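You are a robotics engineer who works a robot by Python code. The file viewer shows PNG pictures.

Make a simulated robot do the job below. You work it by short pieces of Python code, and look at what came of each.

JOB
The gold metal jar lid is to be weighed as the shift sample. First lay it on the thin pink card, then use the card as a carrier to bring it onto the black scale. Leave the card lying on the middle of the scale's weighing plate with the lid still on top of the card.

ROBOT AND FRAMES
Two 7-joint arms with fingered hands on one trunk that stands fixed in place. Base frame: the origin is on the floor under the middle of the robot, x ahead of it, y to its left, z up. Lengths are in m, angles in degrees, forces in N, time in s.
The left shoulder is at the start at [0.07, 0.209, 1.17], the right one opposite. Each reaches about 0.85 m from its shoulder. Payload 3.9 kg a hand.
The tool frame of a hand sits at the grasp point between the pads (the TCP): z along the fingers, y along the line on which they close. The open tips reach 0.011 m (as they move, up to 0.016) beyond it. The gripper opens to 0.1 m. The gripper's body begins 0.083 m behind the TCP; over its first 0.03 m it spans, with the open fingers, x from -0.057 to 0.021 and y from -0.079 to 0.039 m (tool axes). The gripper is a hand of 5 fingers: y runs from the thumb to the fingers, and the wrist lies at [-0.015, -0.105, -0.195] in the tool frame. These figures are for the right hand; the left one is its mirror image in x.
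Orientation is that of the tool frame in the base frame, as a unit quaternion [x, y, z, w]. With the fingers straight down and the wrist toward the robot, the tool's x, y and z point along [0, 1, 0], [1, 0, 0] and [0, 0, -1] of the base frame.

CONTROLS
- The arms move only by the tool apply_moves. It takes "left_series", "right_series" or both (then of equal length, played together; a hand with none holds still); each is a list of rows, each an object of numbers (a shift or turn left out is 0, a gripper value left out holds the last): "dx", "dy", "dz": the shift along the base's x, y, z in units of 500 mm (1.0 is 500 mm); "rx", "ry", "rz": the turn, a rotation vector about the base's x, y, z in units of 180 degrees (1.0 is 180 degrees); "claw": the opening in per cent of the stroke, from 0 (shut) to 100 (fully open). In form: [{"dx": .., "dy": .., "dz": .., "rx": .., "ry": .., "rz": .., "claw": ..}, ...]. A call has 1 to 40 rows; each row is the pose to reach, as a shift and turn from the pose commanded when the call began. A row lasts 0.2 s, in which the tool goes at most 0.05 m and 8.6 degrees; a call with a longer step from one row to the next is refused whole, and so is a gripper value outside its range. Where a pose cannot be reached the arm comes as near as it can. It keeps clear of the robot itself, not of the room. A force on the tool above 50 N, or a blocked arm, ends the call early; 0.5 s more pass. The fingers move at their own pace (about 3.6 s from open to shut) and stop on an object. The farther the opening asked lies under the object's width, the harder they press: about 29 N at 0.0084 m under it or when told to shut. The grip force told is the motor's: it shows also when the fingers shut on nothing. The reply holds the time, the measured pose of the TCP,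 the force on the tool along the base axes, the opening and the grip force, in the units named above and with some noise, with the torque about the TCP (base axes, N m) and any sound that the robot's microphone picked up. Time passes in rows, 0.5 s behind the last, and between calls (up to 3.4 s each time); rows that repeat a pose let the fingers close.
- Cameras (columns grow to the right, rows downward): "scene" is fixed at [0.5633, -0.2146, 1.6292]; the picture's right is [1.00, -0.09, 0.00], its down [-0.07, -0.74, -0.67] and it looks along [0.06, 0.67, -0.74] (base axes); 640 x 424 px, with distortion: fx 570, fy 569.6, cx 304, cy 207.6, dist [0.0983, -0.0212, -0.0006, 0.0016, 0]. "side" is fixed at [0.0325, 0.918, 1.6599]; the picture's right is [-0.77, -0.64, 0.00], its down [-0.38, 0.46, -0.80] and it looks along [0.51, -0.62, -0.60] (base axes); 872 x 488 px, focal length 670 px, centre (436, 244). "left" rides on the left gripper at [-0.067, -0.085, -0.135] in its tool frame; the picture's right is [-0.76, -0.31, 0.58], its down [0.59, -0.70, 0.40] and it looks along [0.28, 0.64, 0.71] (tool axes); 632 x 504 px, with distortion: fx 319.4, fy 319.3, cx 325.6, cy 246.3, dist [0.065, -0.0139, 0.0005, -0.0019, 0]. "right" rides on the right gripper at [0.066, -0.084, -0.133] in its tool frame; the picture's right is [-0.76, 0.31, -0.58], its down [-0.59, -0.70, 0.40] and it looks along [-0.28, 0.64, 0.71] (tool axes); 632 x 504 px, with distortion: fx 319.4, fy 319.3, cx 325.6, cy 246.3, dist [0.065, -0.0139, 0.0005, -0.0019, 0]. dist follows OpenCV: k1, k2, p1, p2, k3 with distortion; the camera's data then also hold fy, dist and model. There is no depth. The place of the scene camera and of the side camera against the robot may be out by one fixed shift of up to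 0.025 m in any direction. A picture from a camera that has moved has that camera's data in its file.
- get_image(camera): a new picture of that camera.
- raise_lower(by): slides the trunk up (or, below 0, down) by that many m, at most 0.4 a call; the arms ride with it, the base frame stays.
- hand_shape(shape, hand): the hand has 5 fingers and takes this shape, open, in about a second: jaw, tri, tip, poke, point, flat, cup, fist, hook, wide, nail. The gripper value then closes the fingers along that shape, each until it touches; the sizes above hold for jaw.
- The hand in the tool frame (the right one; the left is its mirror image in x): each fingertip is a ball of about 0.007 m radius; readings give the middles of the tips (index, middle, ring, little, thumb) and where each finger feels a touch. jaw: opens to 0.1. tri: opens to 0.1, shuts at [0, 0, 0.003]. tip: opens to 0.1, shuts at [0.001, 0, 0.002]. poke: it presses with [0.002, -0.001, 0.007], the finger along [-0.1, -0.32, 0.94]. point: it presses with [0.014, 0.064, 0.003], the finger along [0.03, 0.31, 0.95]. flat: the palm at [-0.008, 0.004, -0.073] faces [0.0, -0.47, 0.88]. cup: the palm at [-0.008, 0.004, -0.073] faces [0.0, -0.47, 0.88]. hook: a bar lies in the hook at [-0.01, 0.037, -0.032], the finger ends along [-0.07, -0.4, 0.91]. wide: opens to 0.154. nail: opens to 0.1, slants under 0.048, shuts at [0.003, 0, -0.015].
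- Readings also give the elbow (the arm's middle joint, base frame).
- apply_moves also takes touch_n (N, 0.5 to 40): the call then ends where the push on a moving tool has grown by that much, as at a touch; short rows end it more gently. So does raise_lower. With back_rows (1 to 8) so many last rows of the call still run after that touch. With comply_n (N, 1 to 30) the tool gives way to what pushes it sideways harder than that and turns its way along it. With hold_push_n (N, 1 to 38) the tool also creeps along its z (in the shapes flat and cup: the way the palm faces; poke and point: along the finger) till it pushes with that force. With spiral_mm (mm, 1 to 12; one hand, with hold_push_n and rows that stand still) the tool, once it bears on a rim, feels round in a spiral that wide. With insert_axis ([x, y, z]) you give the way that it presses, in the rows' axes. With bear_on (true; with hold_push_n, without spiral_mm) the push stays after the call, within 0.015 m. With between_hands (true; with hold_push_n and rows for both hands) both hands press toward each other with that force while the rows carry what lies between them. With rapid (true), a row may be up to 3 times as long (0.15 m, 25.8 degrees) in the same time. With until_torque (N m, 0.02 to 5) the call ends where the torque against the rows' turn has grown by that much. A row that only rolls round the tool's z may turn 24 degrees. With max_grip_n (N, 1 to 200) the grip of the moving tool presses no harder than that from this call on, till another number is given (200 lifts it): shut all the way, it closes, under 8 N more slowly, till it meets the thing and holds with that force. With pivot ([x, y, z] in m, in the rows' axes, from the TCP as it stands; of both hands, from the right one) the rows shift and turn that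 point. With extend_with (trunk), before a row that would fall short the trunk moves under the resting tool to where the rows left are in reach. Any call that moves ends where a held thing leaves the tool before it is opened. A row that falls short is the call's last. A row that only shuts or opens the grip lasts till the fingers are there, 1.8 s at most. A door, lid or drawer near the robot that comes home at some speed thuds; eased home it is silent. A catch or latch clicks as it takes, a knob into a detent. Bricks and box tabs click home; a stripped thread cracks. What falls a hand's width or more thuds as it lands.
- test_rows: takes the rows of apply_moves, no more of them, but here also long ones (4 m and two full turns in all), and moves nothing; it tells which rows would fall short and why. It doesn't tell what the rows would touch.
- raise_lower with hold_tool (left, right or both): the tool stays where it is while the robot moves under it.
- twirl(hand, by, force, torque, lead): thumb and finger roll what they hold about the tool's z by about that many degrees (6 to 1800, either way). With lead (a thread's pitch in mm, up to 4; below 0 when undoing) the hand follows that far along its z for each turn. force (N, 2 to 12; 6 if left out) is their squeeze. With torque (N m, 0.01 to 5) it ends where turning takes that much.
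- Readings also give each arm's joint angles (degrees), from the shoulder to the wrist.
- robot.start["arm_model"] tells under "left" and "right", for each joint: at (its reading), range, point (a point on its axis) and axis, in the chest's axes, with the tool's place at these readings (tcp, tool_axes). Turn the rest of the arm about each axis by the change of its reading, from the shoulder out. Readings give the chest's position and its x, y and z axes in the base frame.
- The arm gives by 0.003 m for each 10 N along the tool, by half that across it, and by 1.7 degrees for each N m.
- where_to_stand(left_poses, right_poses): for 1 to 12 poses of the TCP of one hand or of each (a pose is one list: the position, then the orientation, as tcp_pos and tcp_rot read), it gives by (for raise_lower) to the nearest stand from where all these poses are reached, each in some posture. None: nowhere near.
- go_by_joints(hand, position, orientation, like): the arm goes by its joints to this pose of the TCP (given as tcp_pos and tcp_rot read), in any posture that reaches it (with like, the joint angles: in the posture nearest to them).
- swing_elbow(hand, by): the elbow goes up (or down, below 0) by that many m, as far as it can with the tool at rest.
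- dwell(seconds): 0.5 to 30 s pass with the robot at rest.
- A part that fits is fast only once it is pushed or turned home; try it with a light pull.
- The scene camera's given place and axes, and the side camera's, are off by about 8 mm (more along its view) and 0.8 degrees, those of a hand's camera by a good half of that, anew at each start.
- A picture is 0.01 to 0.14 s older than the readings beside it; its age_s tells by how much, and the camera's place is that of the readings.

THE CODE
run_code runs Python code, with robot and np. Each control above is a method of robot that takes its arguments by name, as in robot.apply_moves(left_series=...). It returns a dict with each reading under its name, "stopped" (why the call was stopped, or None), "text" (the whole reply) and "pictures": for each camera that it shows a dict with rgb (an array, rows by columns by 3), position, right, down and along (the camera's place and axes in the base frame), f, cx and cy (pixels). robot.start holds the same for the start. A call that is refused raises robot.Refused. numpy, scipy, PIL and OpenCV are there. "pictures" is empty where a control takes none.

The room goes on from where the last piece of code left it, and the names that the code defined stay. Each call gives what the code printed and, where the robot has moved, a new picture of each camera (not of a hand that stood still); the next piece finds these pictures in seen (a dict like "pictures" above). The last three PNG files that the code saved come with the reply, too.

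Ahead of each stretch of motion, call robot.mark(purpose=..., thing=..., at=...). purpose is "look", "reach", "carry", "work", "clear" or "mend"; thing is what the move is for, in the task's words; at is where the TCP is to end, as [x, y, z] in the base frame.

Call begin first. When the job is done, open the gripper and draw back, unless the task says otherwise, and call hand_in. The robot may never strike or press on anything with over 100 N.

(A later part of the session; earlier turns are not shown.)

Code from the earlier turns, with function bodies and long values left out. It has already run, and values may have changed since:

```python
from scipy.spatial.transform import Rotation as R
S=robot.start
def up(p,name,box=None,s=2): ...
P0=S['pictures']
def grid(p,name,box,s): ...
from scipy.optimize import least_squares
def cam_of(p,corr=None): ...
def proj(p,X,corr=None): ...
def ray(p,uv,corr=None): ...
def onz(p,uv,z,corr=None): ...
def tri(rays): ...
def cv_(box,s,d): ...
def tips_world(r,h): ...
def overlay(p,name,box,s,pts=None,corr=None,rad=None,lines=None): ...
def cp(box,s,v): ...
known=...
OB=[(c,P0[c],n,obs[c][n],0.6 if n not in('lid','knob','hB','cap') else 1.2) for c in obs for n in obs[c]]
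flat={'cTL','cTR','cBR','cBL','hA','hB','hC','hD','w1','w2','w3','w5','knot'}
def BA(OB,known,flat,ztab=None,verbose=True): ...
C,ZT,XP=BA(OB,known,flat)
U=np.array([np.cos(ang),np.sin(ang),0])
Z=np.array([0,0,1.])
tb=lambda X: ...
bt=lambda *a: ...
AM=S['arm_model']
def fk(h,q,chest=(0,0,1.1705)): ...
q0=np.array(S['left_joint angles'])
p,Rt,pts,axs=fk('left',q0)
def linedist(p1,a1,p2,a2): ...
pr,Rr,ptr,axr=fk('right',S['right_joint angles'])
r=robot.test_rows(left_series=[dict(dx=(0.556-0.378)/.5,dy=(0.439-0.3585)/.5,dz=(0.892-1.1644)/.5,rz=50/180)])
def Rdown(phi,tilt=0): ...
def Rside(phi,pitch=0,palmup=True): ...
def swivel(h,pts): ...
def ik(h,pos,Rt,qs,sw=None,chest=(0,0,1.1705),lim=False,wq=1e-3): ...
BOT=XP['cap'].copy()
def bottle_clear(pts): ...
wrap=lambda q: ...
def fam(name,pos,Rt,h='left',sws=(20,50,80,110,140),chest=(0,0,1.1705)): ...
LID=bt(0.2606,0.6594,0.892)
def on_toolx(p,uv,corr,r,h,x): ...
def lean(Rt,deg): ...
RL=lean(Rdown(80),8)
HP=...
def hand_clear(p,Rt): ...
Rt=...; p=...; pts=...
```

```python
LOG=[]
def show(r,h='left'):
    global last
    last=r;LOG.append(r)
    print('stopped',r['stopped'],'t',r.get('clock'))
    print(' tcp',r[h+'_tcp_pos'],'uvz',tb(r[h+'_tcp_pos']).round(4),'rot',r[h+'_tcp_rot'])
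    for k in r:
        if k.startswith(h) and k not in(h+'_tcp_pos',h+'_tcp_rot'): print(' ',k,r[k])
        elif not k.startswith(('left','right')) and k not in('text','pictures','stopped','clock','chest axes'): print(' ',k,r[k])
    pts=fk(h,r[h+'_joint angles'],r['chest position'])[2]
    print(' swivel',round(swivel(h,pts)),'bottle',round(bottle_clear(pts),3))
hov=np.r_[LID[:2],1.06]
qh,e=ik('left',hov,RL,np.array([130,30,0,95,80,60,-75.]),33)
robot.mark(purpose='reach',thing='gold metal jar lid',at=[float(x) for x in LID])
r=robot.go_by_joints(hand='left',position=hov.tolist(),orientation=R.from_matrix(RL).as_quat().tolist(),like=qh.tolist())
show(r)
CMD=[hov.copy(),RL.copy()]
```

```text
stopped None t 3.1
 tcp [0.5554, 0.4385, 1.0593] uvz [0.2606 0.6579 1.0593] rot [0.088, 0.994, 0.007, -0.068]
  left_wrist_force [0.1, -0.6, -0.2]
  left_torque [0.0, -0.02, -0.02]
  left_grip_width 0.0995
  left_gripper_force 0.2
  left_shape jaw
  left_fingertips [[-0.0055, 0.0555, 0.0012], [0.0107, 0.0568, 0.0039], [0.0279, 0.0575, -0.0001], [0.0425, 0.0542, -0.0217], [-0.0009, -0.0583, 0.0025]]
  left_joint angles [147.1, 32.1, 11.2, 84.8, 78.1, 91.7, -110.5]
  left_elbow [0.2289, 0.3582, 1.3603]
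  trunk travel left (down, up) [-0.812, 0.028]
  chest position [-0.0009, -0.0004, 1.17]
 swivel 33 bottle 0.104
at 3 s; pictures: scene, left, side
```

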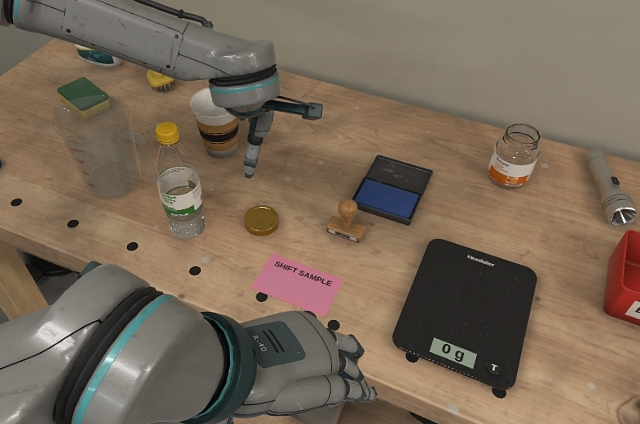

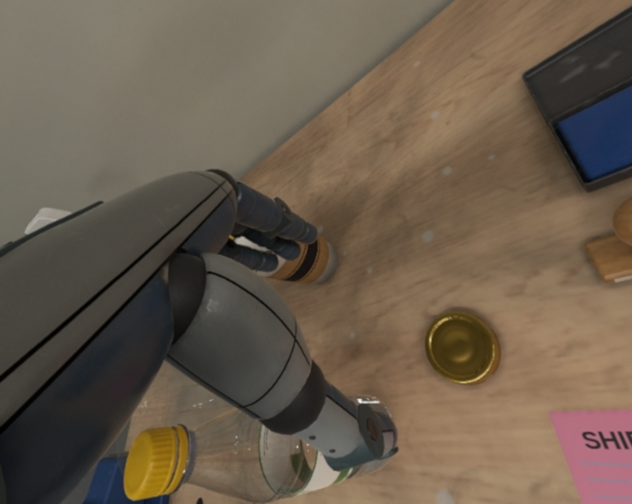

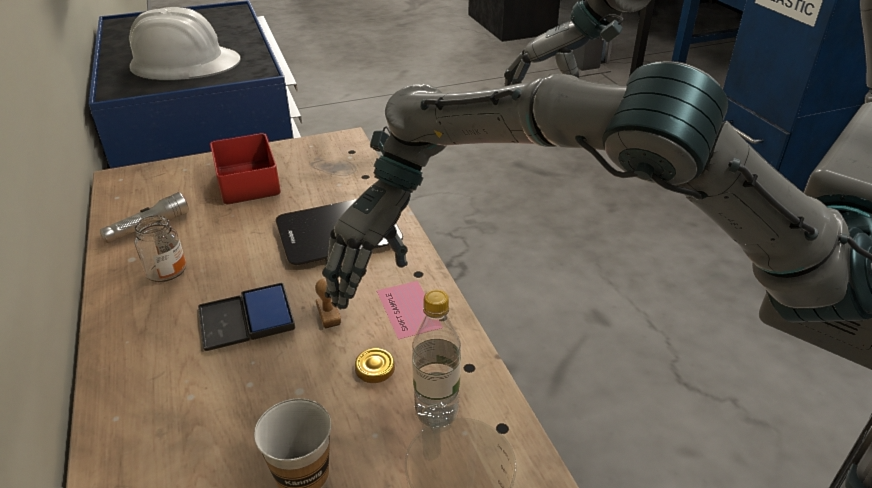

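```python
P1=dict(seen);R1=r
def circ(c,r_,z): return [np.array([c[0]+r_*np.cos(a),c[1]+r_*np.sin(a),z]) for a in np.linspace(0,2*np.pi,50)]
overlay(P1['left'],'a.png',(380,120,632,504),3.5,[XP[k] for k in('cTL','w1','w2','w3','lid')],C['left'],lines=[circ(LID,.0298,.880),circ(LID,.0298,.891)])
overlay(P1['side'],'b.png',(300,200,460,400),6,tips_world(r,'left'),C['side'],rad=.007,lines=[circ(LID,.0298,.880),circ(LID,.0298,.891)])
overlay(P1['scene'],'c.png',(200,100,340,250),6,tips_world(r,'left'),C['scene'],rad=.007,lines=[circ(LID,.0298,.880),circ(LID,.0298,.891)])
```

```text
at 3 s; pictures: a.png, b.png, c.png
```

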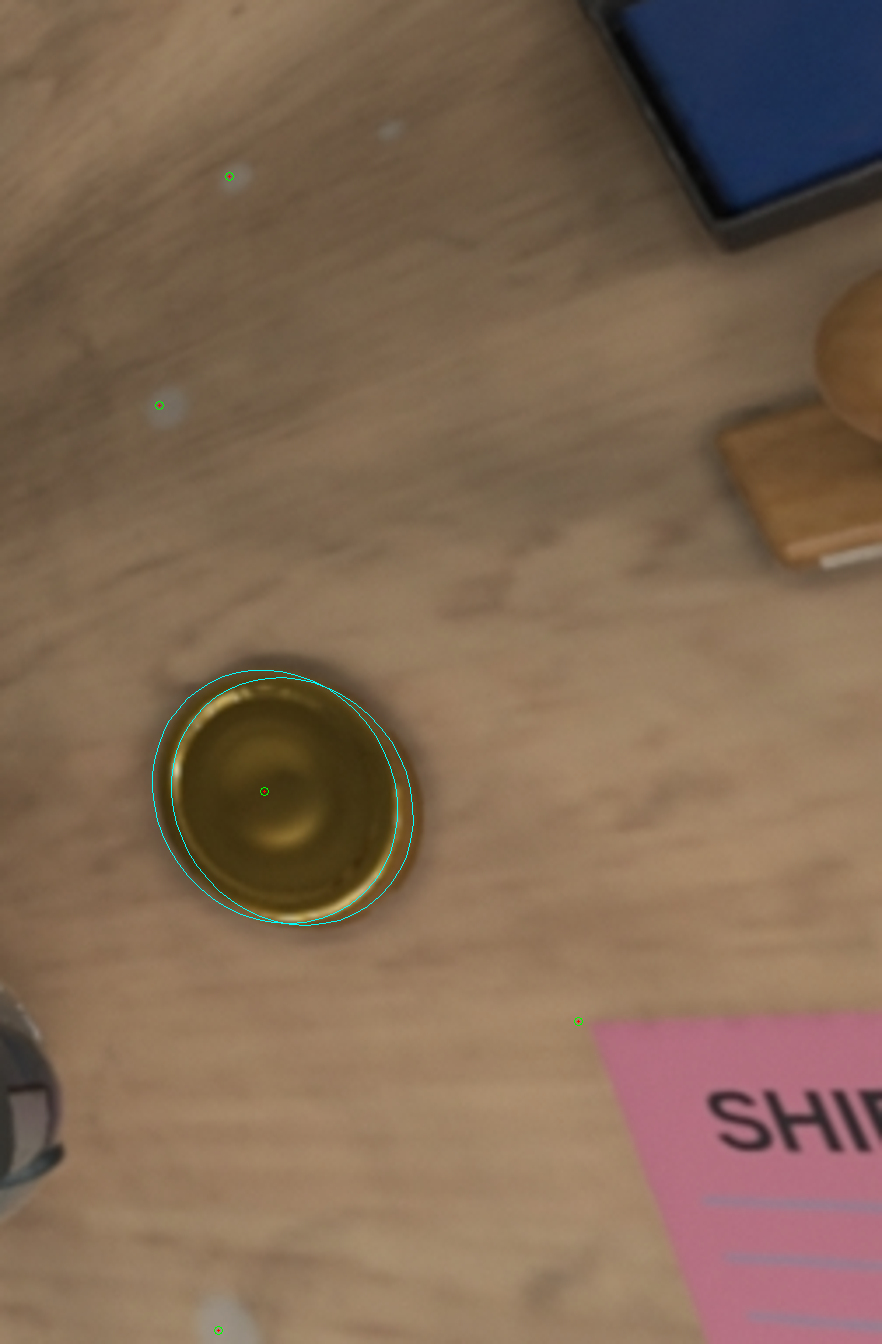

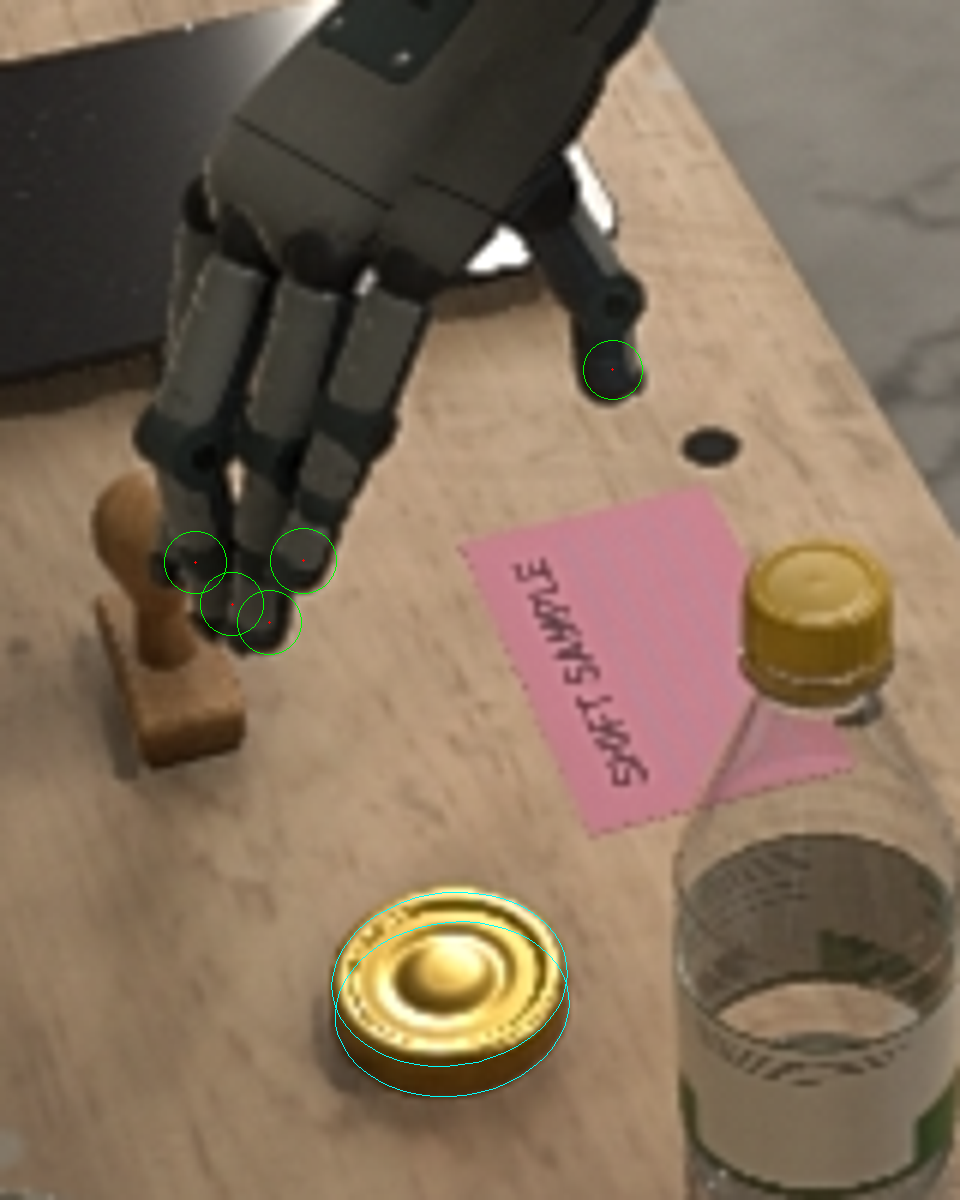

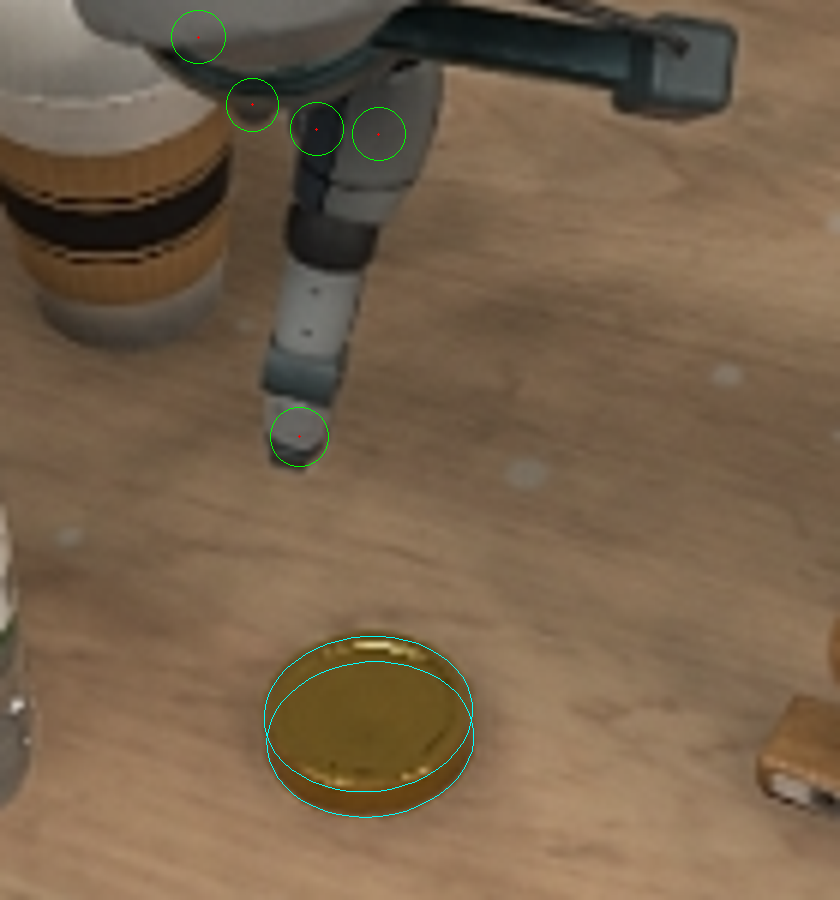

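```python
for n,v in dict(cTL=(591,1021),w2=(166,407),w3=(234,177),lid=(275,795)).items(): OB.append(('left',P1['left'],n,cp((380,120),3.5,v),0.7 if n!='lid' else 1.2))
OB.append(('left',P1['left'],'cap',(135,463),4))
W=tips_world(R1,'left')
known.append(('side',P1['side'],W[4],cp((300,200),6,(609,372)),1.0))
known.append(('scene',P1['scene'],W[4],cp((200,100),6,(294,438)),1.0))
C,ZT,XP=BA(OB,known,flat)
print()
for n in('cTL','cTR','cBL','cBR','lid','cap','T','dTL'):print(n,tb(XP[n]).round(4))
```

```text
cost 17.704840692626842 z 0.8792986223608941 +- 0.00119722837597224 shift [-0.0018  0.0024 -0.0098]
scene [-1.   4.8  3.5] [0.59 0.62 0.38]
side [-0.3 14.3  4.2] [-0.3  -0.07  0.42]
left [-2.7  0.3  2.5] [0.08 0.7  0.22]
right [ -1.1   0.6 -16.3] [0.52 0.07 0.16]
T [0.8582 0.13   0.9005] [1.9 1.4 1.8] [('sc', 0.0, 0.2), ('si', -0.0, -0.2), ('ri', -0.2, -0.2)]
cBL [0.5332 0.3054 0.8793] [0.8 0.8 1.2] [('sc', 0.2, 0.1), ('le', -0.0, 0.2), ('ri', 0.0, -0.0)]
cBR [0.6429 0.2414 0.8793] [1.  0.9 1.2] [('sc', 0.0, -0.4), ('si', -0.0, 0.1), ('le', 0.3, 0.2), ('ri', 0.2, 0.0)]
cTL [0.5716 0.3711 0.8792] [0.7 0.7 1.2] [('sc', 0.2, 0.3), ('si', -0.6, -0.3), ('le', 0.0, -0.3), ('ri', -0.2, -0.1), ('le', -0.3, 0.3)]
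cTR [0.6816 0.3077 0.8793] [1.1 1.  1.2] [('sc', 0.1, 0.2), ('si', -0.4, -0.4), ('le', 0.1, 0.0), ('ri', -0.3, 0.0)]
cap [0.4325 0.4421 1.0958] [1.4 1.5 1.4] [('sc', -0.6, 0.1), ('si', -0.3, -0.3), ('le', 0.9, -0.2)]
dBL [0.7781 0.1621 0.8975] [1.6 1.2 1.7] [('sc', -0.1, -0.2), ('le', -0.0, 0.1), ('ri', 0.2, 0.2)]
dBR [0.8304 0.1318 0.8977] [1.9 1.3 1.8] [('sc', -0.2, 0.0), ('le', -0.1, -0.0), ('ri', 0.3, 0.1)]
dTL [0.7908 0.1834 0.8969] [1.7 1.2 1.8] [('sc', 0.1, -0.1), ('le', 0.1, -0.0), ('ri', -0.1, 0.0)]
dTR [0.8427 0.1532 0.8982] [1.9 1.3 1.8] [('sc', -0.1, -0.0), ('le', -0.2, -0.1), ('ri', 0.1, 0.4)]
hA [0.6537 0.2272 0.8793] [1.1 0.9 1.2] [('sc', 0.2, 0.2), ('si', 0.1, 0.3), ('le', 0.0, 0.1), ('ri', 0.1, -0.2)]
hB [0.5495 0.2873 0.8793] [1.1 1.1 1.2] [('sc', -0.1, 0.2), ('le', 0.2, 0.1), ('ri', 0.1, -0.4)]
hC [0.4459 0.3485 0.8793] [0.8 0.8 1.2] [('sc', 0.1, 0.1), ('si', -0.0, 0.1), ('le', 0.0, 0.1)]
hD [0.3417 0.4089 0.8793] [0.8 0.8 1.2] [('sc', -0.2, 0.1), ('si', 0.1, -0.0), ('le', -0.1, -0.2)]
knob [0.6988 0.4038 0.9408] [1.5 1.4 1.9] [('sc', -0.0, -0.2), ('si', 0.0, 0.2), ('le', 0.1, -0.2), ('ri', -0.1, 0.1)]
knot [0.4265 0.3018 0.8793] [0.8 0.8 1.2] [('sc', -0.0, 0.0), ('si', -0.2, 0.1), ('le', 0.1, -0.0)]
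lid [0.5575 0.4385 0.8916] [1. 1. 2.] [('sc', 0.2, 0.7), ('si', 0.4, 0.0), ('le', -0.1, -0.4), ('le', -0.3, -0.2)]
w1 [0.4621 0.3691 0.8793] [0.8 0.9 1.2] [('sc', 0.1, -0.4), ('le', 0.2, 0.0)]
w2 [0.6115 0.5444 0.8793] [0.8 0.9 1.2] [('sc', 0.1, -0.1), ('si', 0.2, 0.3), ('le', 0.4, -0.1), ('le', -0.2, -0.2)]
w3 [0.6789 0.583  0.8793] [0.9 1.1 1.2] [('sc', 0.0, -0.2), ('si', 0.2, 0.1), ('le', 0.2, 0.1), ('le', 0.1, -0.2)]
w5 [0.9866 0.1037 0.8792] [2.4 1.7 1.2] [('sc', -0.1, 0.0), ('si', 0.2, -0.1), ('ri', 0.4, -0.5)]
side [-0.  -0.5]; side [0.4 0.5]; side [0.1 0.6]; scene [-0.9 -0.4]; scene [-0.3  0.2]; right [0.1 0.8]; right [-1.2  0.2]; right [-0.4  0.4]; left [-0.   0.3]; left [-0.7 -0.8]; left [-1.1  0.5]; side [ 0.7 -0.2]; scene [ 0.3 -0.3]; 
cTL [0.3084 0.6077 0.8792]
cTR [0.4353 0.6081 0.8793]
cBL [0.3082 0.5316 0.8793]
cBR [0.4352 0.5313 0.8793]
lid [0.2624 0.6589 0.8916]
cap [0.1524 0.5994 1.0958]
T [0.6772 0.5428 0.9005]
dTL [0.5922 0.5553 0.8969]
at 3 s; pictures: none, as the robot has not moved
```

```python
from scipy.spatial.transform import Slerp
def meas(r=None,h='left'):
    r=r or last
    return np.array(r[h+'_tcp_pos']),R.from_quat(r[h+'_tcp_rot']).as_matrix()
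def rows_of(poses):
    rows=[]
    for p,Rt,c in poses:
        d=(np.array(p)-CMD[0])/0.5; rv=np.degrees(R.from_matrix(Rt@CMD[1].T).as_rotvec())/180
        row=dict(dx=d[0],dy=d[1],dz=d[2],rx=rv[0],ry=rv[1],rz=rv[2])
        if c is not None: row['claw']=c
        rows.append({k:float(v) for k,v in row.items()})
    return rows
ease=lambda t:0.5-0.5*np.cos(np.pi*t)
def line(p0,R0,p1,R1,n,claw=None,e=True):
    sl=Slerp([0,1],R.from_matrix([R0,R1]));out=[]
    for i in range(1,n+1):
        t=ease(i/n) if e else i/n
        out.append((p0+(np.array(p1)-p0)*t,sl(min(t,1)).as_matrix(),claw))
    return out
def run(poses,quiet=False,**kw):
    global CMD,last
    r=robot.apply_moves(left_series=rows_of(poses),**kw)
    if r['stopped']: CMD=list(meas(r))
    else: CMD=[np.array(poses[-1][0]),poses[-1][1]]
    if quiet: last=r;LOG.append(r);print('stopped',r['stopped'],tb(r['left_tcp_pos']).round(4),r['left_wrist_force'],r['left_grip_width'],r['left_gripper_force'])
    else: show(r)
    return r
LID=np.array([0.5573,0.4388,0.892])
G=LID-RL[:,0]*0.001;G[2]=0.901
r=run(line(*CMD,G,RL,8,78))
print(r['text'])
```

```text
stopped None t 5.1
 tcp [0.5591, 0.4393, 0.9014] uvz [0.2634 0.6605 0.9014] rot [0.088, 0.994, 0.007, -0.068]
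  left_wrist_force [0.1, 0.4, 0.0]
  left_torque [0.01, 0.01, -0.02]
  left_grip_width 0.0773
  left_gripper_force 0.1
  left_shape jaw
  left_fingertips [[-0.0071, 0.0455, 0.0031], [0.0107, 0.0459, 0.0042], [0.0266, 0.0462, 0.0003], [0.0433, 0.0462, -0.017], [-0.0013, -0.0465, 0.0027]]
  left_joint angles [127.3, 35.1, 15.0, 84.7, 72.6, 78.5, -91.2]
  left_elbow [0.2764, 0.3693, 1.2892]
  left joints allow a turn about the tool's z of [70.0, -70.0]
  trunk travel left (down, up) [-0.812, 0.028]
  chest position [-0.0008, -0.0003, 1.17]
 swivel 33 bottle 0.057
clock: 5.1
left_tcp_pos: [0.5591, 0.4393, 0.9014]
left_tcp_rot: [0.088, 0.994, 0.007, -0.068]
left_wrist_force: [0.1, 0.4, 0.0]
left_torque: [0.01, 0.01, -0.02]
left_grip_width: 0.0773
left_gripper_force: 0.1
left_shape: jaw
left_fingertips: [[-0.0071, 0.0455, 0.0031], [0.0107, 0.0459, 0.0042], [0.0266, 0.0462, 0.0003], [0.0433, 0.0462, -0.017], [-0.0013, -0.0465, 0.0027]]
left_joint angles: [127.3, 35.1, 15.0, 84.7, 72.6, 78.5, -91.2]
left_elbow: [0.2764, 0.3693, 1.2892]
right_tcp_pos: [0.5674, 0.0001, 1.1584]
right_tcp_rot: [0.529, 0.848, 0.0, 0.0]
right_wrist_force: [0.7, 0.7, -1.0]
right_torque: [0.0, 0.02, -0.01]
right_grip_width: 0.0999
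right_gripper_force: 0.1
right_shape: jaw
right_fingertips: [[0.0057, 0.0542, 0.0002], [-0.0111, 0.057, 0.0049], [-0.0286, 0.057, 0.0002], [-0.0434, 0.053, -0.021], [-0.0001, -0.0582, 0.0034]]
right_joint angles: [159.9, 5.4, 28.9, 93.3, -9.2, -40.6, 18.2]
right_elbow: [0.1934, -0.2214, 1.433]
left joints allow a turn about the tool's z of: [70.0, -70.0]
trunk travel left (down, up): [-0.812, 0.028]
chest position: [-0.0008, -0.0003, 1.17]
chest axes: [[1.0, 0.0, -0.0001], [0.0, 1.0, 0.0], [0.0001, 0.0, 1.0]]
at 5 s; pictures: scene, left, side
```

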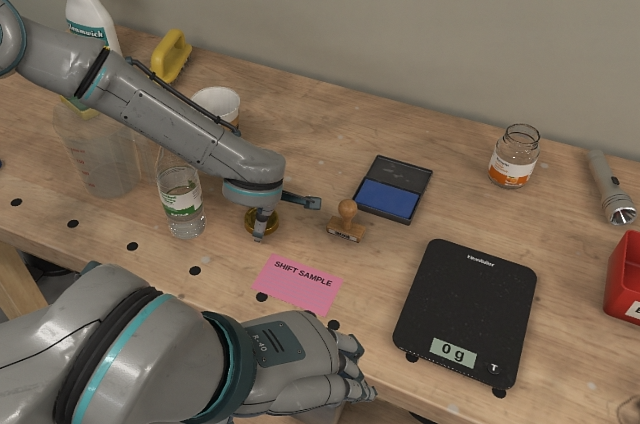

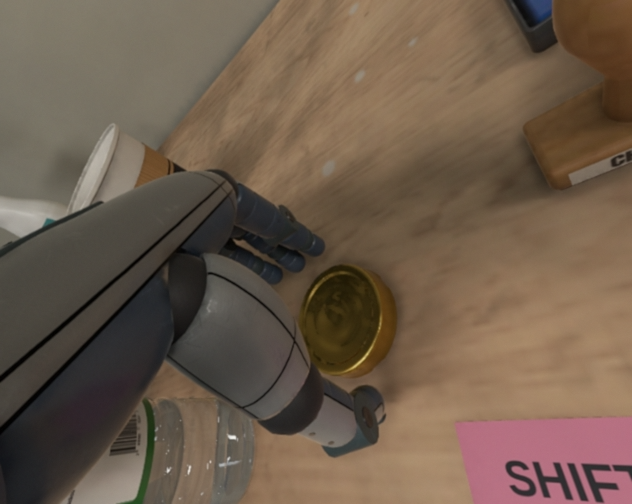

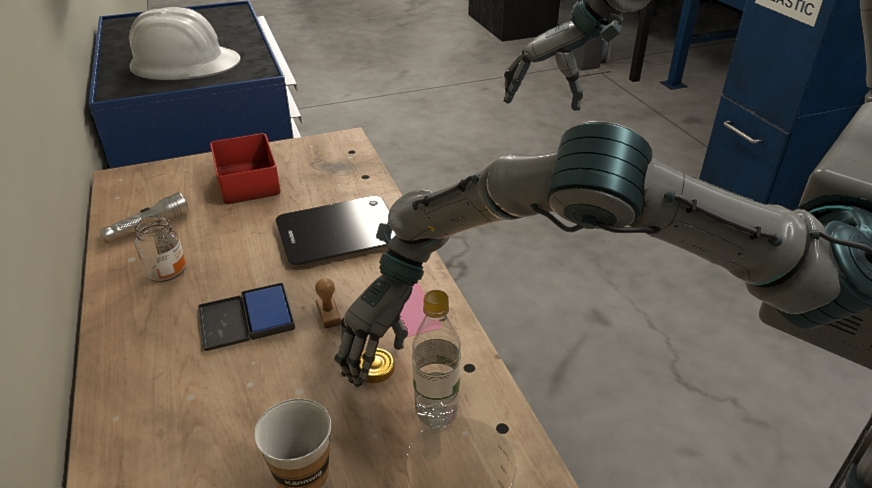

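```python
P2=dict(seen);R2=r
G2=G.copy();G2[2]=0.8885
r=run(line(*CMD,G2,RL,9,None,e=False),touch_n=2)
```

```text
stopped stopped in row 9 (left hand): the force on the tool changed by as much as was asked; the commanded pose now lies on the row's line, as far along as the tool got t 7.4
 tcp [0.5579, 0.4395, 0.8921] uvz [0.2623 0.66   0.8921] rot [0.089, 0.994, 0.006, -0.069]
  left_wrist_force [0.6, 1.0, 0.6]
  left_torque [-0.02, 0.02, 0.0]
  left_grip_width 0.0776
  left_gripper_force 0.2
  left_shape jaw
  left_fingertips [[-0.0071, 0.0455, 0.0031], [0.0107, 0.0459, 0.0042], [0.0266, 0.0462, 0.0003], [0.0433, 0.0462, -0.017], [-0.0013, -0.0465, 0.0027]]
  left_joint angles [125.9, 35.2, 15.3, 84.2, 72.4, 77.7, -90.3]
  left_elbow [0.2815, 0.3656, 1.2874]
  left joints allow a turn about the tool's z of [70.0, -70.0]
  trunk travel left (down, up) [-0.811, 0.029]
  chest position [-0.001, -0.0004, 1.17]
  stopped in row 9 (left hand) the force on the tool changed by as much as was asked; the commanded pose now lies on the row's line, as far along as the tool got
 swivel 33 bottle 0.057
at 7 s; pictures: scene, left, side
```

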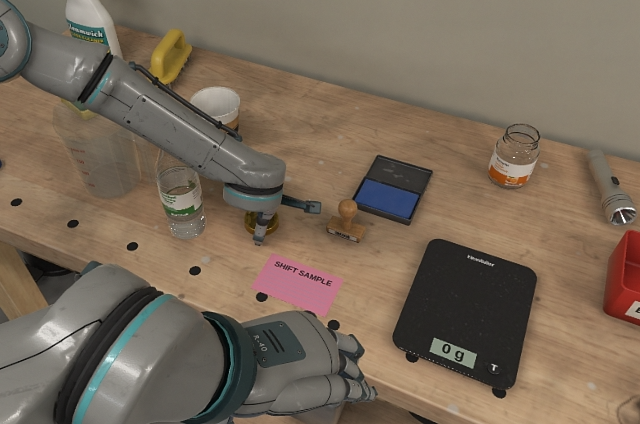

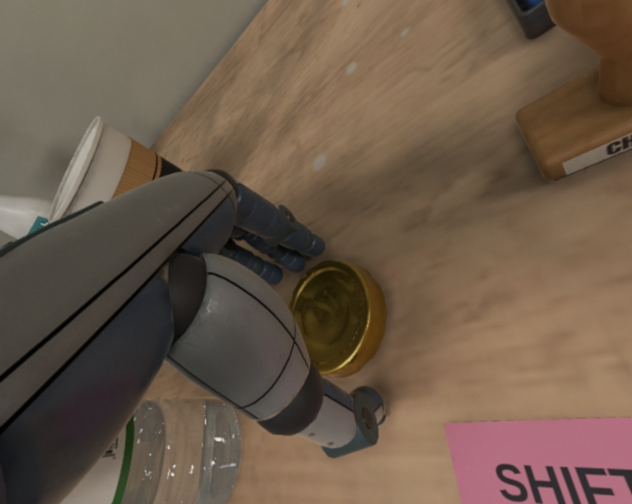

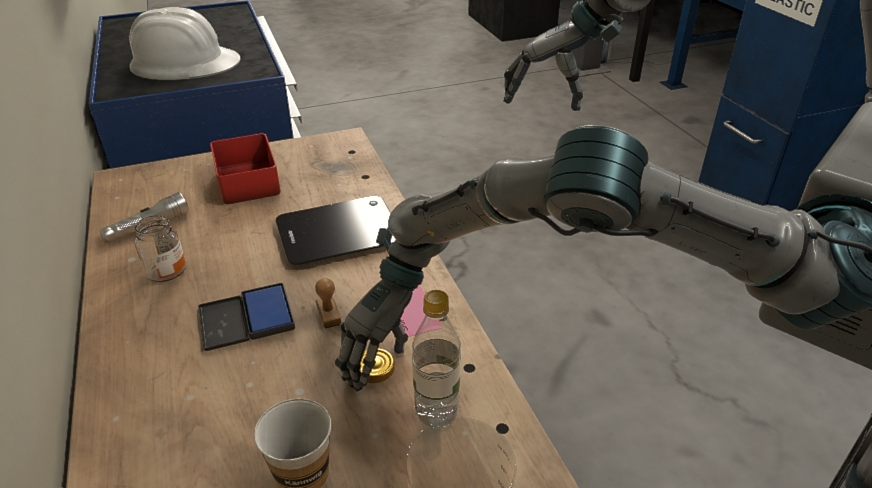

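```python
CMD=[np.r_[G[:2],0.8921],RL]
g=CMD[0]+[0,0,0.0008]
r=run([(g,RL,52)]*4,max_grip_n=9)
```

```text
stopped None t 9.3
 tcp [0.5596, 0.4381, 0.8934] uvz [0.2644 0.6597 0.8934] rot [0.089, 0.994, 0.007, -0.069]
  left_wrist_force [-0.2, -0.1, 1.1]
  left_mean force [-0.04, -0.05, 0.78]
  left_torque [-0.04, 0.05, 0.02]
  left_grip_width 0.0514
  left_gripper_force 2.3
  left_shape jaw
  left_fingertips [[-0.0064, 0.0345, 0.0039], [0.0106, 0.0333, 0.0039], [0.0276, 0.0262, 0.0016], [0.0427, 0.0262, -0.0129], [0.0003, -0.0361, 0.0042]]
  left_touch [[-0.0063, 0.0288, 0.0033], [0.0094, 0.0286, 0.0035], None, None, [-0.0003, -0.0314, 0.0027]]
  left_joint angles [126.0, 35.1, 15.3, 84.3, 72.4, 77.8, -90.4]
  left_elbow [0.2811, 0.3683, 1.2913]
  left joints allow a turn about the tool's z of [70.0, -70.0]
  trunk travel left (down, up) [-0.811, 0.029]
  chest position [-0.0011, -0.0004, 1.17]
 swivel 33 bottle 0.057
at 9 s; pictures: scene, left, side
```

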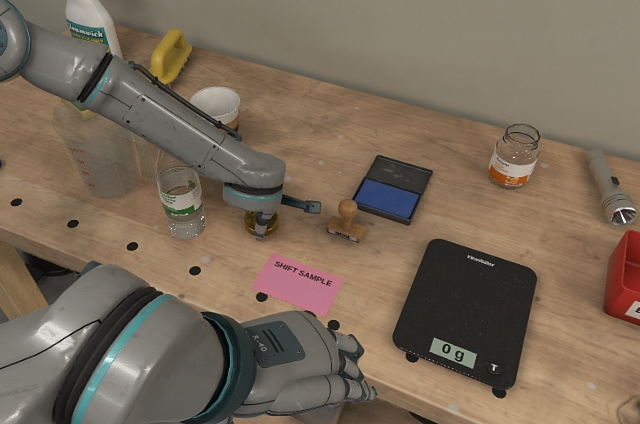

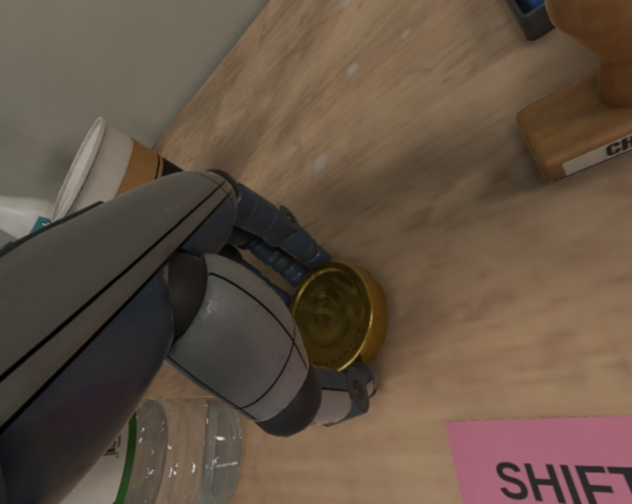

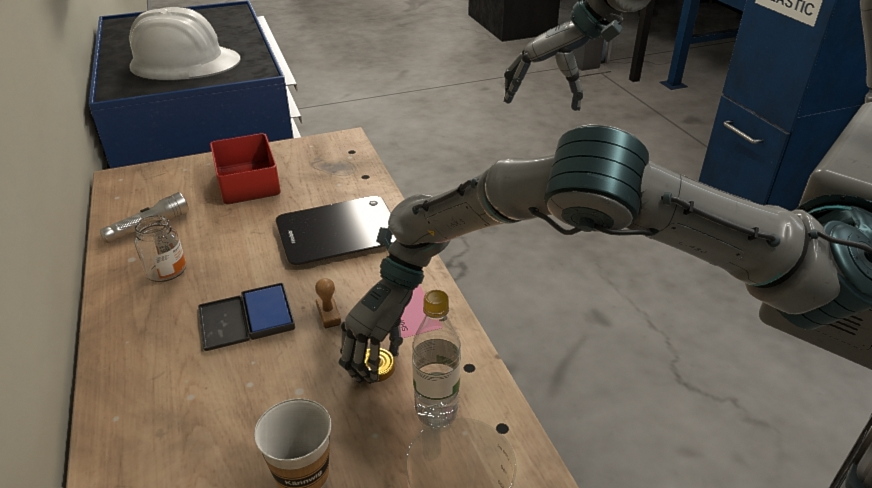

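```python
R3=r
def sim(poses,sw=33,every=1,q=None):
    q=np.array(last['left_joint angles']) if q is None else q
    for i,(p,Rt,c) in enumerate(poses):
        q,e=ik('left',p,Rt,q,sw,chest=last['chest position'])
        pts=fk('left',q,last['chest position'])[2]
        if i%every==0 or i==len(poses)-1: print(i,tb(p).round(3),q.round(0),'err',round(e,1),'bot',round(bottle_clear(pts),3),round(hand_clear(p,Rt),3))
    return q
def maxstep(poses,p0=None,R0=None):
    ps=[CMD[0] if p0 is None else p0]+[p[0] for p in poses];Rs=[CMD[1] if R0 is None else R0]+[p[1] for p in poses]
    return max(np.linalg.norm(b-a) for a,b in zip(ps,ps[1:])),max(np.degrees(R.from_matrix(b@a.T).magnitude()) for a,b in zip(Rs,Rs[1:]))
CARD0=np.mean([XP[k] for k in('cTL','cTR','cBL','cBR')],0);print(tb(CARD0))
RC=lean(Rdown(0),8)
lid_tool=np.array([0.0008,-0.001,0.005])
lid_goal=CARD0+0.010*U
PC=lid_goal-RC@lid_tool;PC[2]=0.900
n=18;carry=[]
for i in range(1,n+1):
    t=i/n;s=ease(np.clip((t-0.06)/0.92,0,1))
    p=CMD[0]+(PC-CMD[0])*s;p[2]=CMD[0][2]+(PC[2]-CMD[0][2])*t+0.03*np.sin(np.pi*t)**0.9
    carry.append((p,lean(Rdown(80-80*s),8),None))
print(maxstep(carry));q=sim(carry,every=2)
print('drag');q=sim(line(PC,RC,bt(.41,.507,.892),lean(Rdown(68),8),4),q=q)
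fam('pinch',bt(.388,.452,.88),Rside(38,0),sws=(33,))
fam('scale',bt(.525,.635,.917),Rside(-30,10),sws=(20,33,50))
fam('scale',bt(.535,.635,.92),Rside(-30,28),sws=(20,33,50))
fam('push',bt(.61,.635,.945),Rside(-30,25),sws=(20,33,50))
fam('push',bt(.61,.635,.945),Rside(-20,25),sws=(20,33,50))
```

```text
[0.37177657 0.56965152 0.87928954]
(np.float64(0.014263907007373292), np.float64(7.574341568715024))
0 [0.263 0.659 0.9  ] [127.  35.  15.  84.  73.  78. -91.] err 0.0 bot 0.057 0.049
2 [0.267 0.656 0.91 ] [129.  35.  14.  86.  73.  77. -93.] err 0.0 bot 0.059 0.05
4 [0.279 0.648 0.918] [132.  34.  14.  89.  72.  73. -95.] err 0.0 bot 0.064 0.055
6 [0.297 0.634 0.924] [134.  34.  13.  94.  70.  66. -97.] err 0.0 bot 0.073 0.065
8 [0.319 0.617 0.926] [ 137.   34.   13.   97.   68.   57. -101.] err 0.0 bot 0.084 0.079
10 [0.342 0.6   0.926] [ 138.   34.   12.  100.   67.   47. -106.] err 0.0 bot 0.096 0.096
12 [0.362 0.585 0.922] [ 137.   34.   12.  100.   67.   38. -112.] err 0.0 bot 0.097 0.113
14 [0.376 0.574 0.915] [ 136.   34.   13.   99.   69.   30. -117.] err 0.0 bot 0.094 0.128
16 [0.383 0.569 0.906] [ 134.   34.   13.   98.   69.   27. -119.] err 0.0 bot 0.09 0.136
17 [0.383 0.569 0.9  ] [ 133.   34.   13.   98.   67.   26. -118.] err 0.0 bot 0.088 0.136
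drag
0 [0.387 0.56  0.899] [ 132.   31.   16.   98.   63.   36. -108.] err 0.0 bot 0.109 0.142
1 [0.397 0.538 0.896] [126.  24.  23.  94.  66.  58. -97.] err 0.0 bot 0.154 0.168
2 [0.406 0.516 0.893] [120.  17.  28.  84.  73.  78. -91.] err 0.0 bot 0.177 0.172
3 [0.41  0.507 0.892] [117.  14.  30.  78.  75.  85. -89.] err 0.0 bot 0.185 0.17
pinch [0.562 0.196 0.88 ]
  sw 33 [115.   8.  29. 107.  34.  82. 126.] err 0.0 elbow [0.34 0.23 1.27] bottle 0.209
scale [0.773 0.286 0.917]
  sw 20 [ 109.   25.   12.   57. -157.   32.  -88.] err 0.0 elbow [0.33 0.32 1.23] bottle 0.062
  sw 33 [ 107.   31.   24.   57. -178.   30.  -75.] err 0.0 elbow [0.32 0.35 1.22] bottle 0.046
  sw 50 [101.  39.  42.  57. 151.  31. -59.] err 0.0 elbow [0.31 0.37 1.2 ] bottle 0.022
scale [0.781 0.281 0.92 ]
  sw 20 [103.  18.  16.  36. 162.  57. -61.] err 0.0 elbow [0.35 0.29 1.2 ] bottle 0.098
  sw 33 [101.  22.  29.  36. 146.  58. -56.] err 0.0 elbow [0.34 0.3  1.2 ] bottle 0.083
  sw 50 [ 97.  26.  47.  36. 126.  61. -52.] err 0.0 elbow [0.34 0.32 1.18] bottle 0.064
push [0.846 0.243 0.945]
  sw 20 [ 91.   8.  12.  11. 170.  61. -59.] err 23.8 elbow [0.36 0.24 1.14] bottle 0.122
  sw 33 [ 90.  10.  26.  11. 156.  61. -58.] err 23.8 elbow [0.36 0.25 1.14] bottle 0.117
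  sw 50 [ 89.  11.  43.  11. 137.  62. -56.] err 23.8 elbow [0.36 0.25 1.14] bottle 0.111
push [0.846 0.243 0.945]
  sw 20 [ 91.   7.  12.  11. 165.  60. -46.] err 17.2 elbow [0.36 0.24 1.15] bottle 0.132
  sw 33 [ 90.   8.  26.  11. 150.  60. -44.] err 17.2 elbow [0.36 0.24 1.15] bottle 0.128
  sw 50 [ 89.  10.  44.  11. 131.  61. -43.] err 17.2 elbow [0.36 0.24 1.15] bottle 0.122
at 9 s; pictures: none, as the robot has not moved
```

```python
robot.mark(purpose='carry',thing='gold metal jar lid onto the thin pink card',at=[float(PC[0]),float(PC[1]),0.894])
r=run(carry)
```

```text
stopped None t 13.4
 tcp [0.618, 0.2991, 0.9001] uvz [0.3847 0.5687 0.9001] rot [0.705, 0.706, 0.05, -0.05]
  left_wrist_force [0.4, -0.1, 0.0]
  left_torque [0.0, 0.01, -0.01]
  left_grip_width 0.0542
  left_gripper_force 6.0
  left_shape jaw
  left_fingertips [[-0.0059, 0.033, 0.0036], [0.0113, 0.0325, 0.0048], [0.0276, 0.0262, 0.0016], [0.0427, 0.0262, -0.0129], [0.0003, -0.0367, 0.0035]]
  left_touch [[-0.0063, 0.0279, 0.0027], [0.01, 0.0279, 0.0028], None, None, [0.0001, -0.0308, 0.0033]]
  left_joint angles [130.4, 41.3, 20.9, 98.4, 61.7, 34.3, -123.9]
  left_elbow [0.2573, 0.3915, 1.2936]
  left joints allow a turn about the tool's z of [10.0, -140.0]
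  trunk travel left (down, up) [-0.811, 0.029]
  chest position [-0.001, -0.0002, 1.17]
 swivel 43 bottle 0.077
at 13 s; pictures: scene, left, side
```

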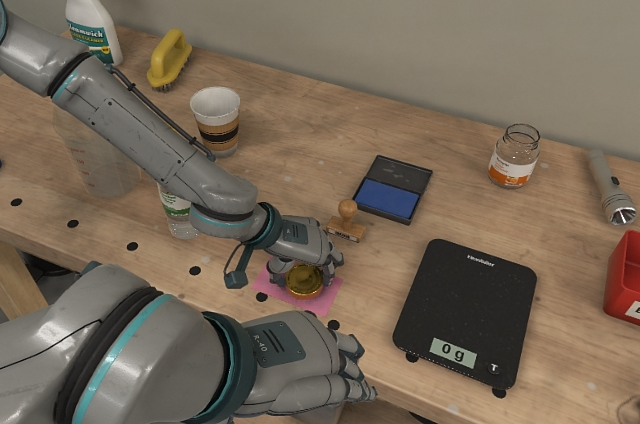

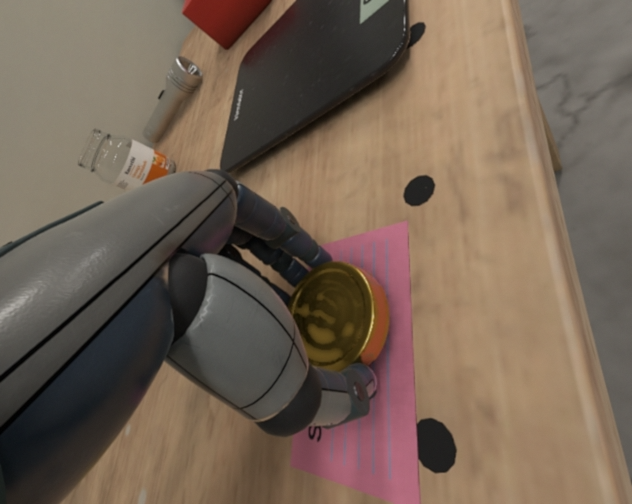

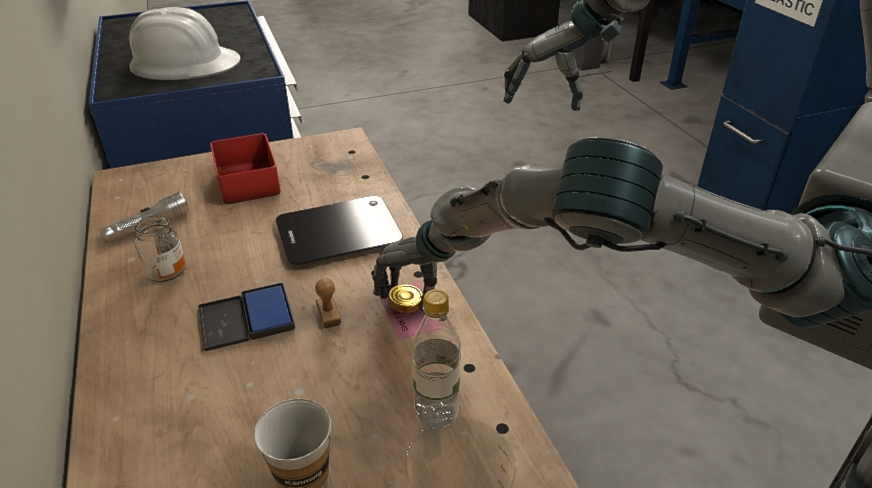

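```python
P4=dict(seen);R4=r
p,Rt=meas();lc=p+Rt@lid_tool
cardL=[XP[k] for k in('cTL','cTR','cBR','cBL','cTL')]
edge=[bt(u,.471,.8795) for u in np.linspace(.25,.8,20)]
sc=[bt(u,v,.8975) for u,v in[(.538,.52),(.706,.52),(.706,.739),(.538,.739),(.538,.52)]]
overlay(P4['left'],'a.png',(180,0,632,504),2.5,[XP['hA'],XP['hB']],C['left'],lines=[circ(lc,.0298,.8865),circ(lc,.0298,.898),cardL,edge,sc])
overlay(P4['scene'],'b.png',(230,220,370,330),7,tips_world(r,'left'),C['scene'],rad=.007,lines=[circ(lc,.0298,.8865),circ(lc,.0298,.898),cardL])
print(tb(lc))
```

```text
[0.38304501 0.56949216 0.8952627 ]
at 13 s; pictures: a.png, b.png
```

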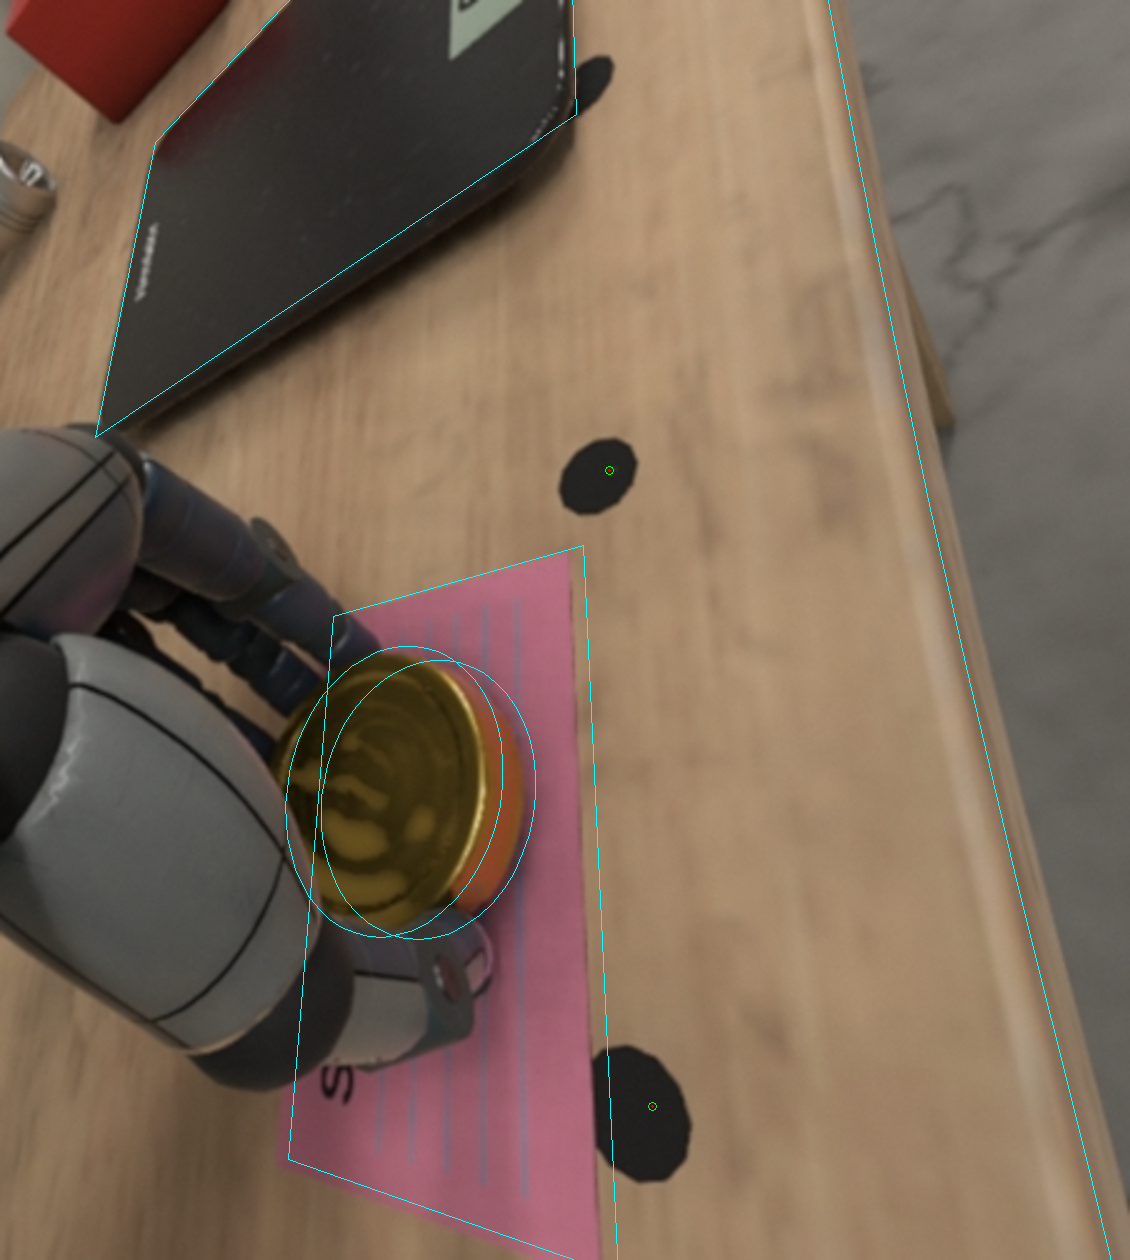

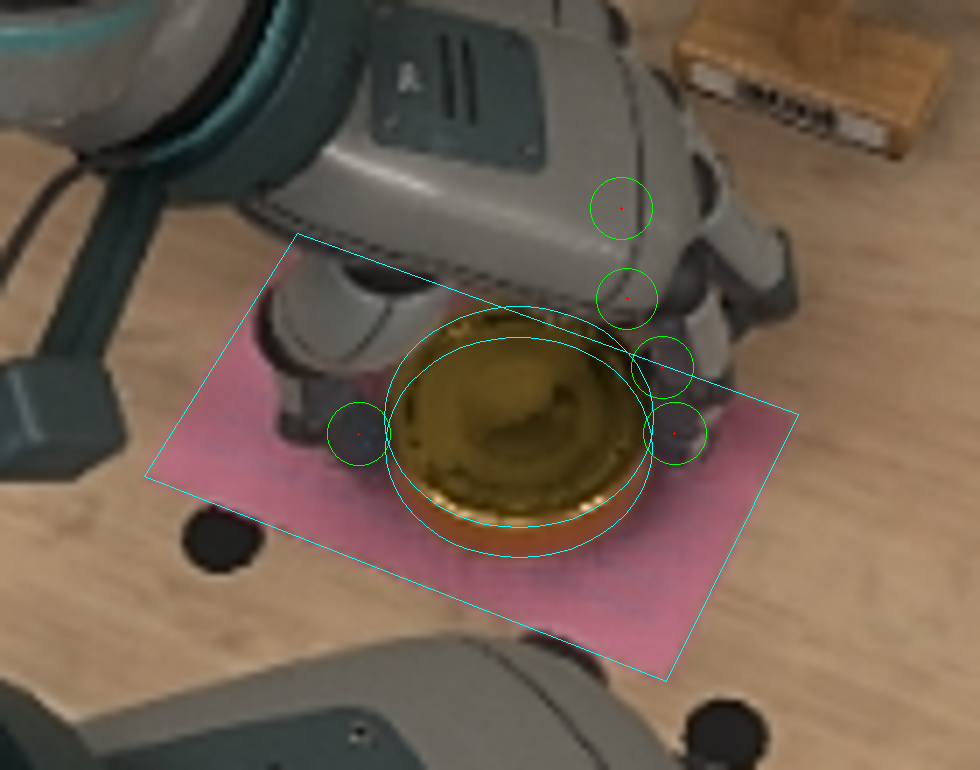

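```python
for n,v in dict(cBR=(568,553),hA=(598,476),cTL=(273,1163),dTL=(451,62)).items(): OB.append(('left',P4['left'],n,cp((180,0),2.5,v),1.0))
g=CMD[0].copy();g[2]=0.8925
r=run(line(*CMD,g,RC,6,None,e=False),touch_n=2,quiet=True)
if r['stopped']: CMD=[np.r_[g[:2],r['left_tcp_pos'][2]],RC]
robot.mark(purpose='clear',thing='gold metal jar lid',at=[float(x) for x in CMD[0]])
r=run([(CMD[0],RC,68)]*3)
```

```text
stopped stopped in row 6 (left hand): the force on the tool changed by as much as was asked; the commanded pose now lies on the row's line, as far along as the tool got [0.3844 0.5685 0.8941] [-0.1, -0.3, 0.2] 0.0513 3.1
stopped None t 16.7
 tcp [0.6179, 0.2992, 0.8938] uvz [0.3845 0.5687 0.8938] rot [0.705, 0.706, 0.05, -0.05]
  left_wrist_force [0.2, -0.5, -0.7]
  left_mean force [0.12, -0.02, 0.36]
  left_torque [0.01, -0.01, -0.02]
  left_grip_width 0.0676
  left_gripper_force 0.1
  left_shape jaw
  left_fingertips [[-0.006, 0.0408, 0.0042], [0.0116, 0.0407, 0.0028], [0.0272, 0.0429, 0.0013], [0.0421, 0.0418, -0.0155], [-0.0002, -0.0418, 0.0031]]
  left_joint angles [129.4, 41.1, 21.1, 98.1, 60.5, 34.0, -122.6]
  left_elbow [0.2588, 0.3885, 1.2907]
  left joints allow a turn about the tool's z of [10.0, -140.0]
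  trunk travel left (down, up) [-0.811, 0.029]
  chest position [-0.0009, -0.0003, 1.17]
 swivel 43 bottle 0.075
at 17 s; pictures: scene, left, side
```

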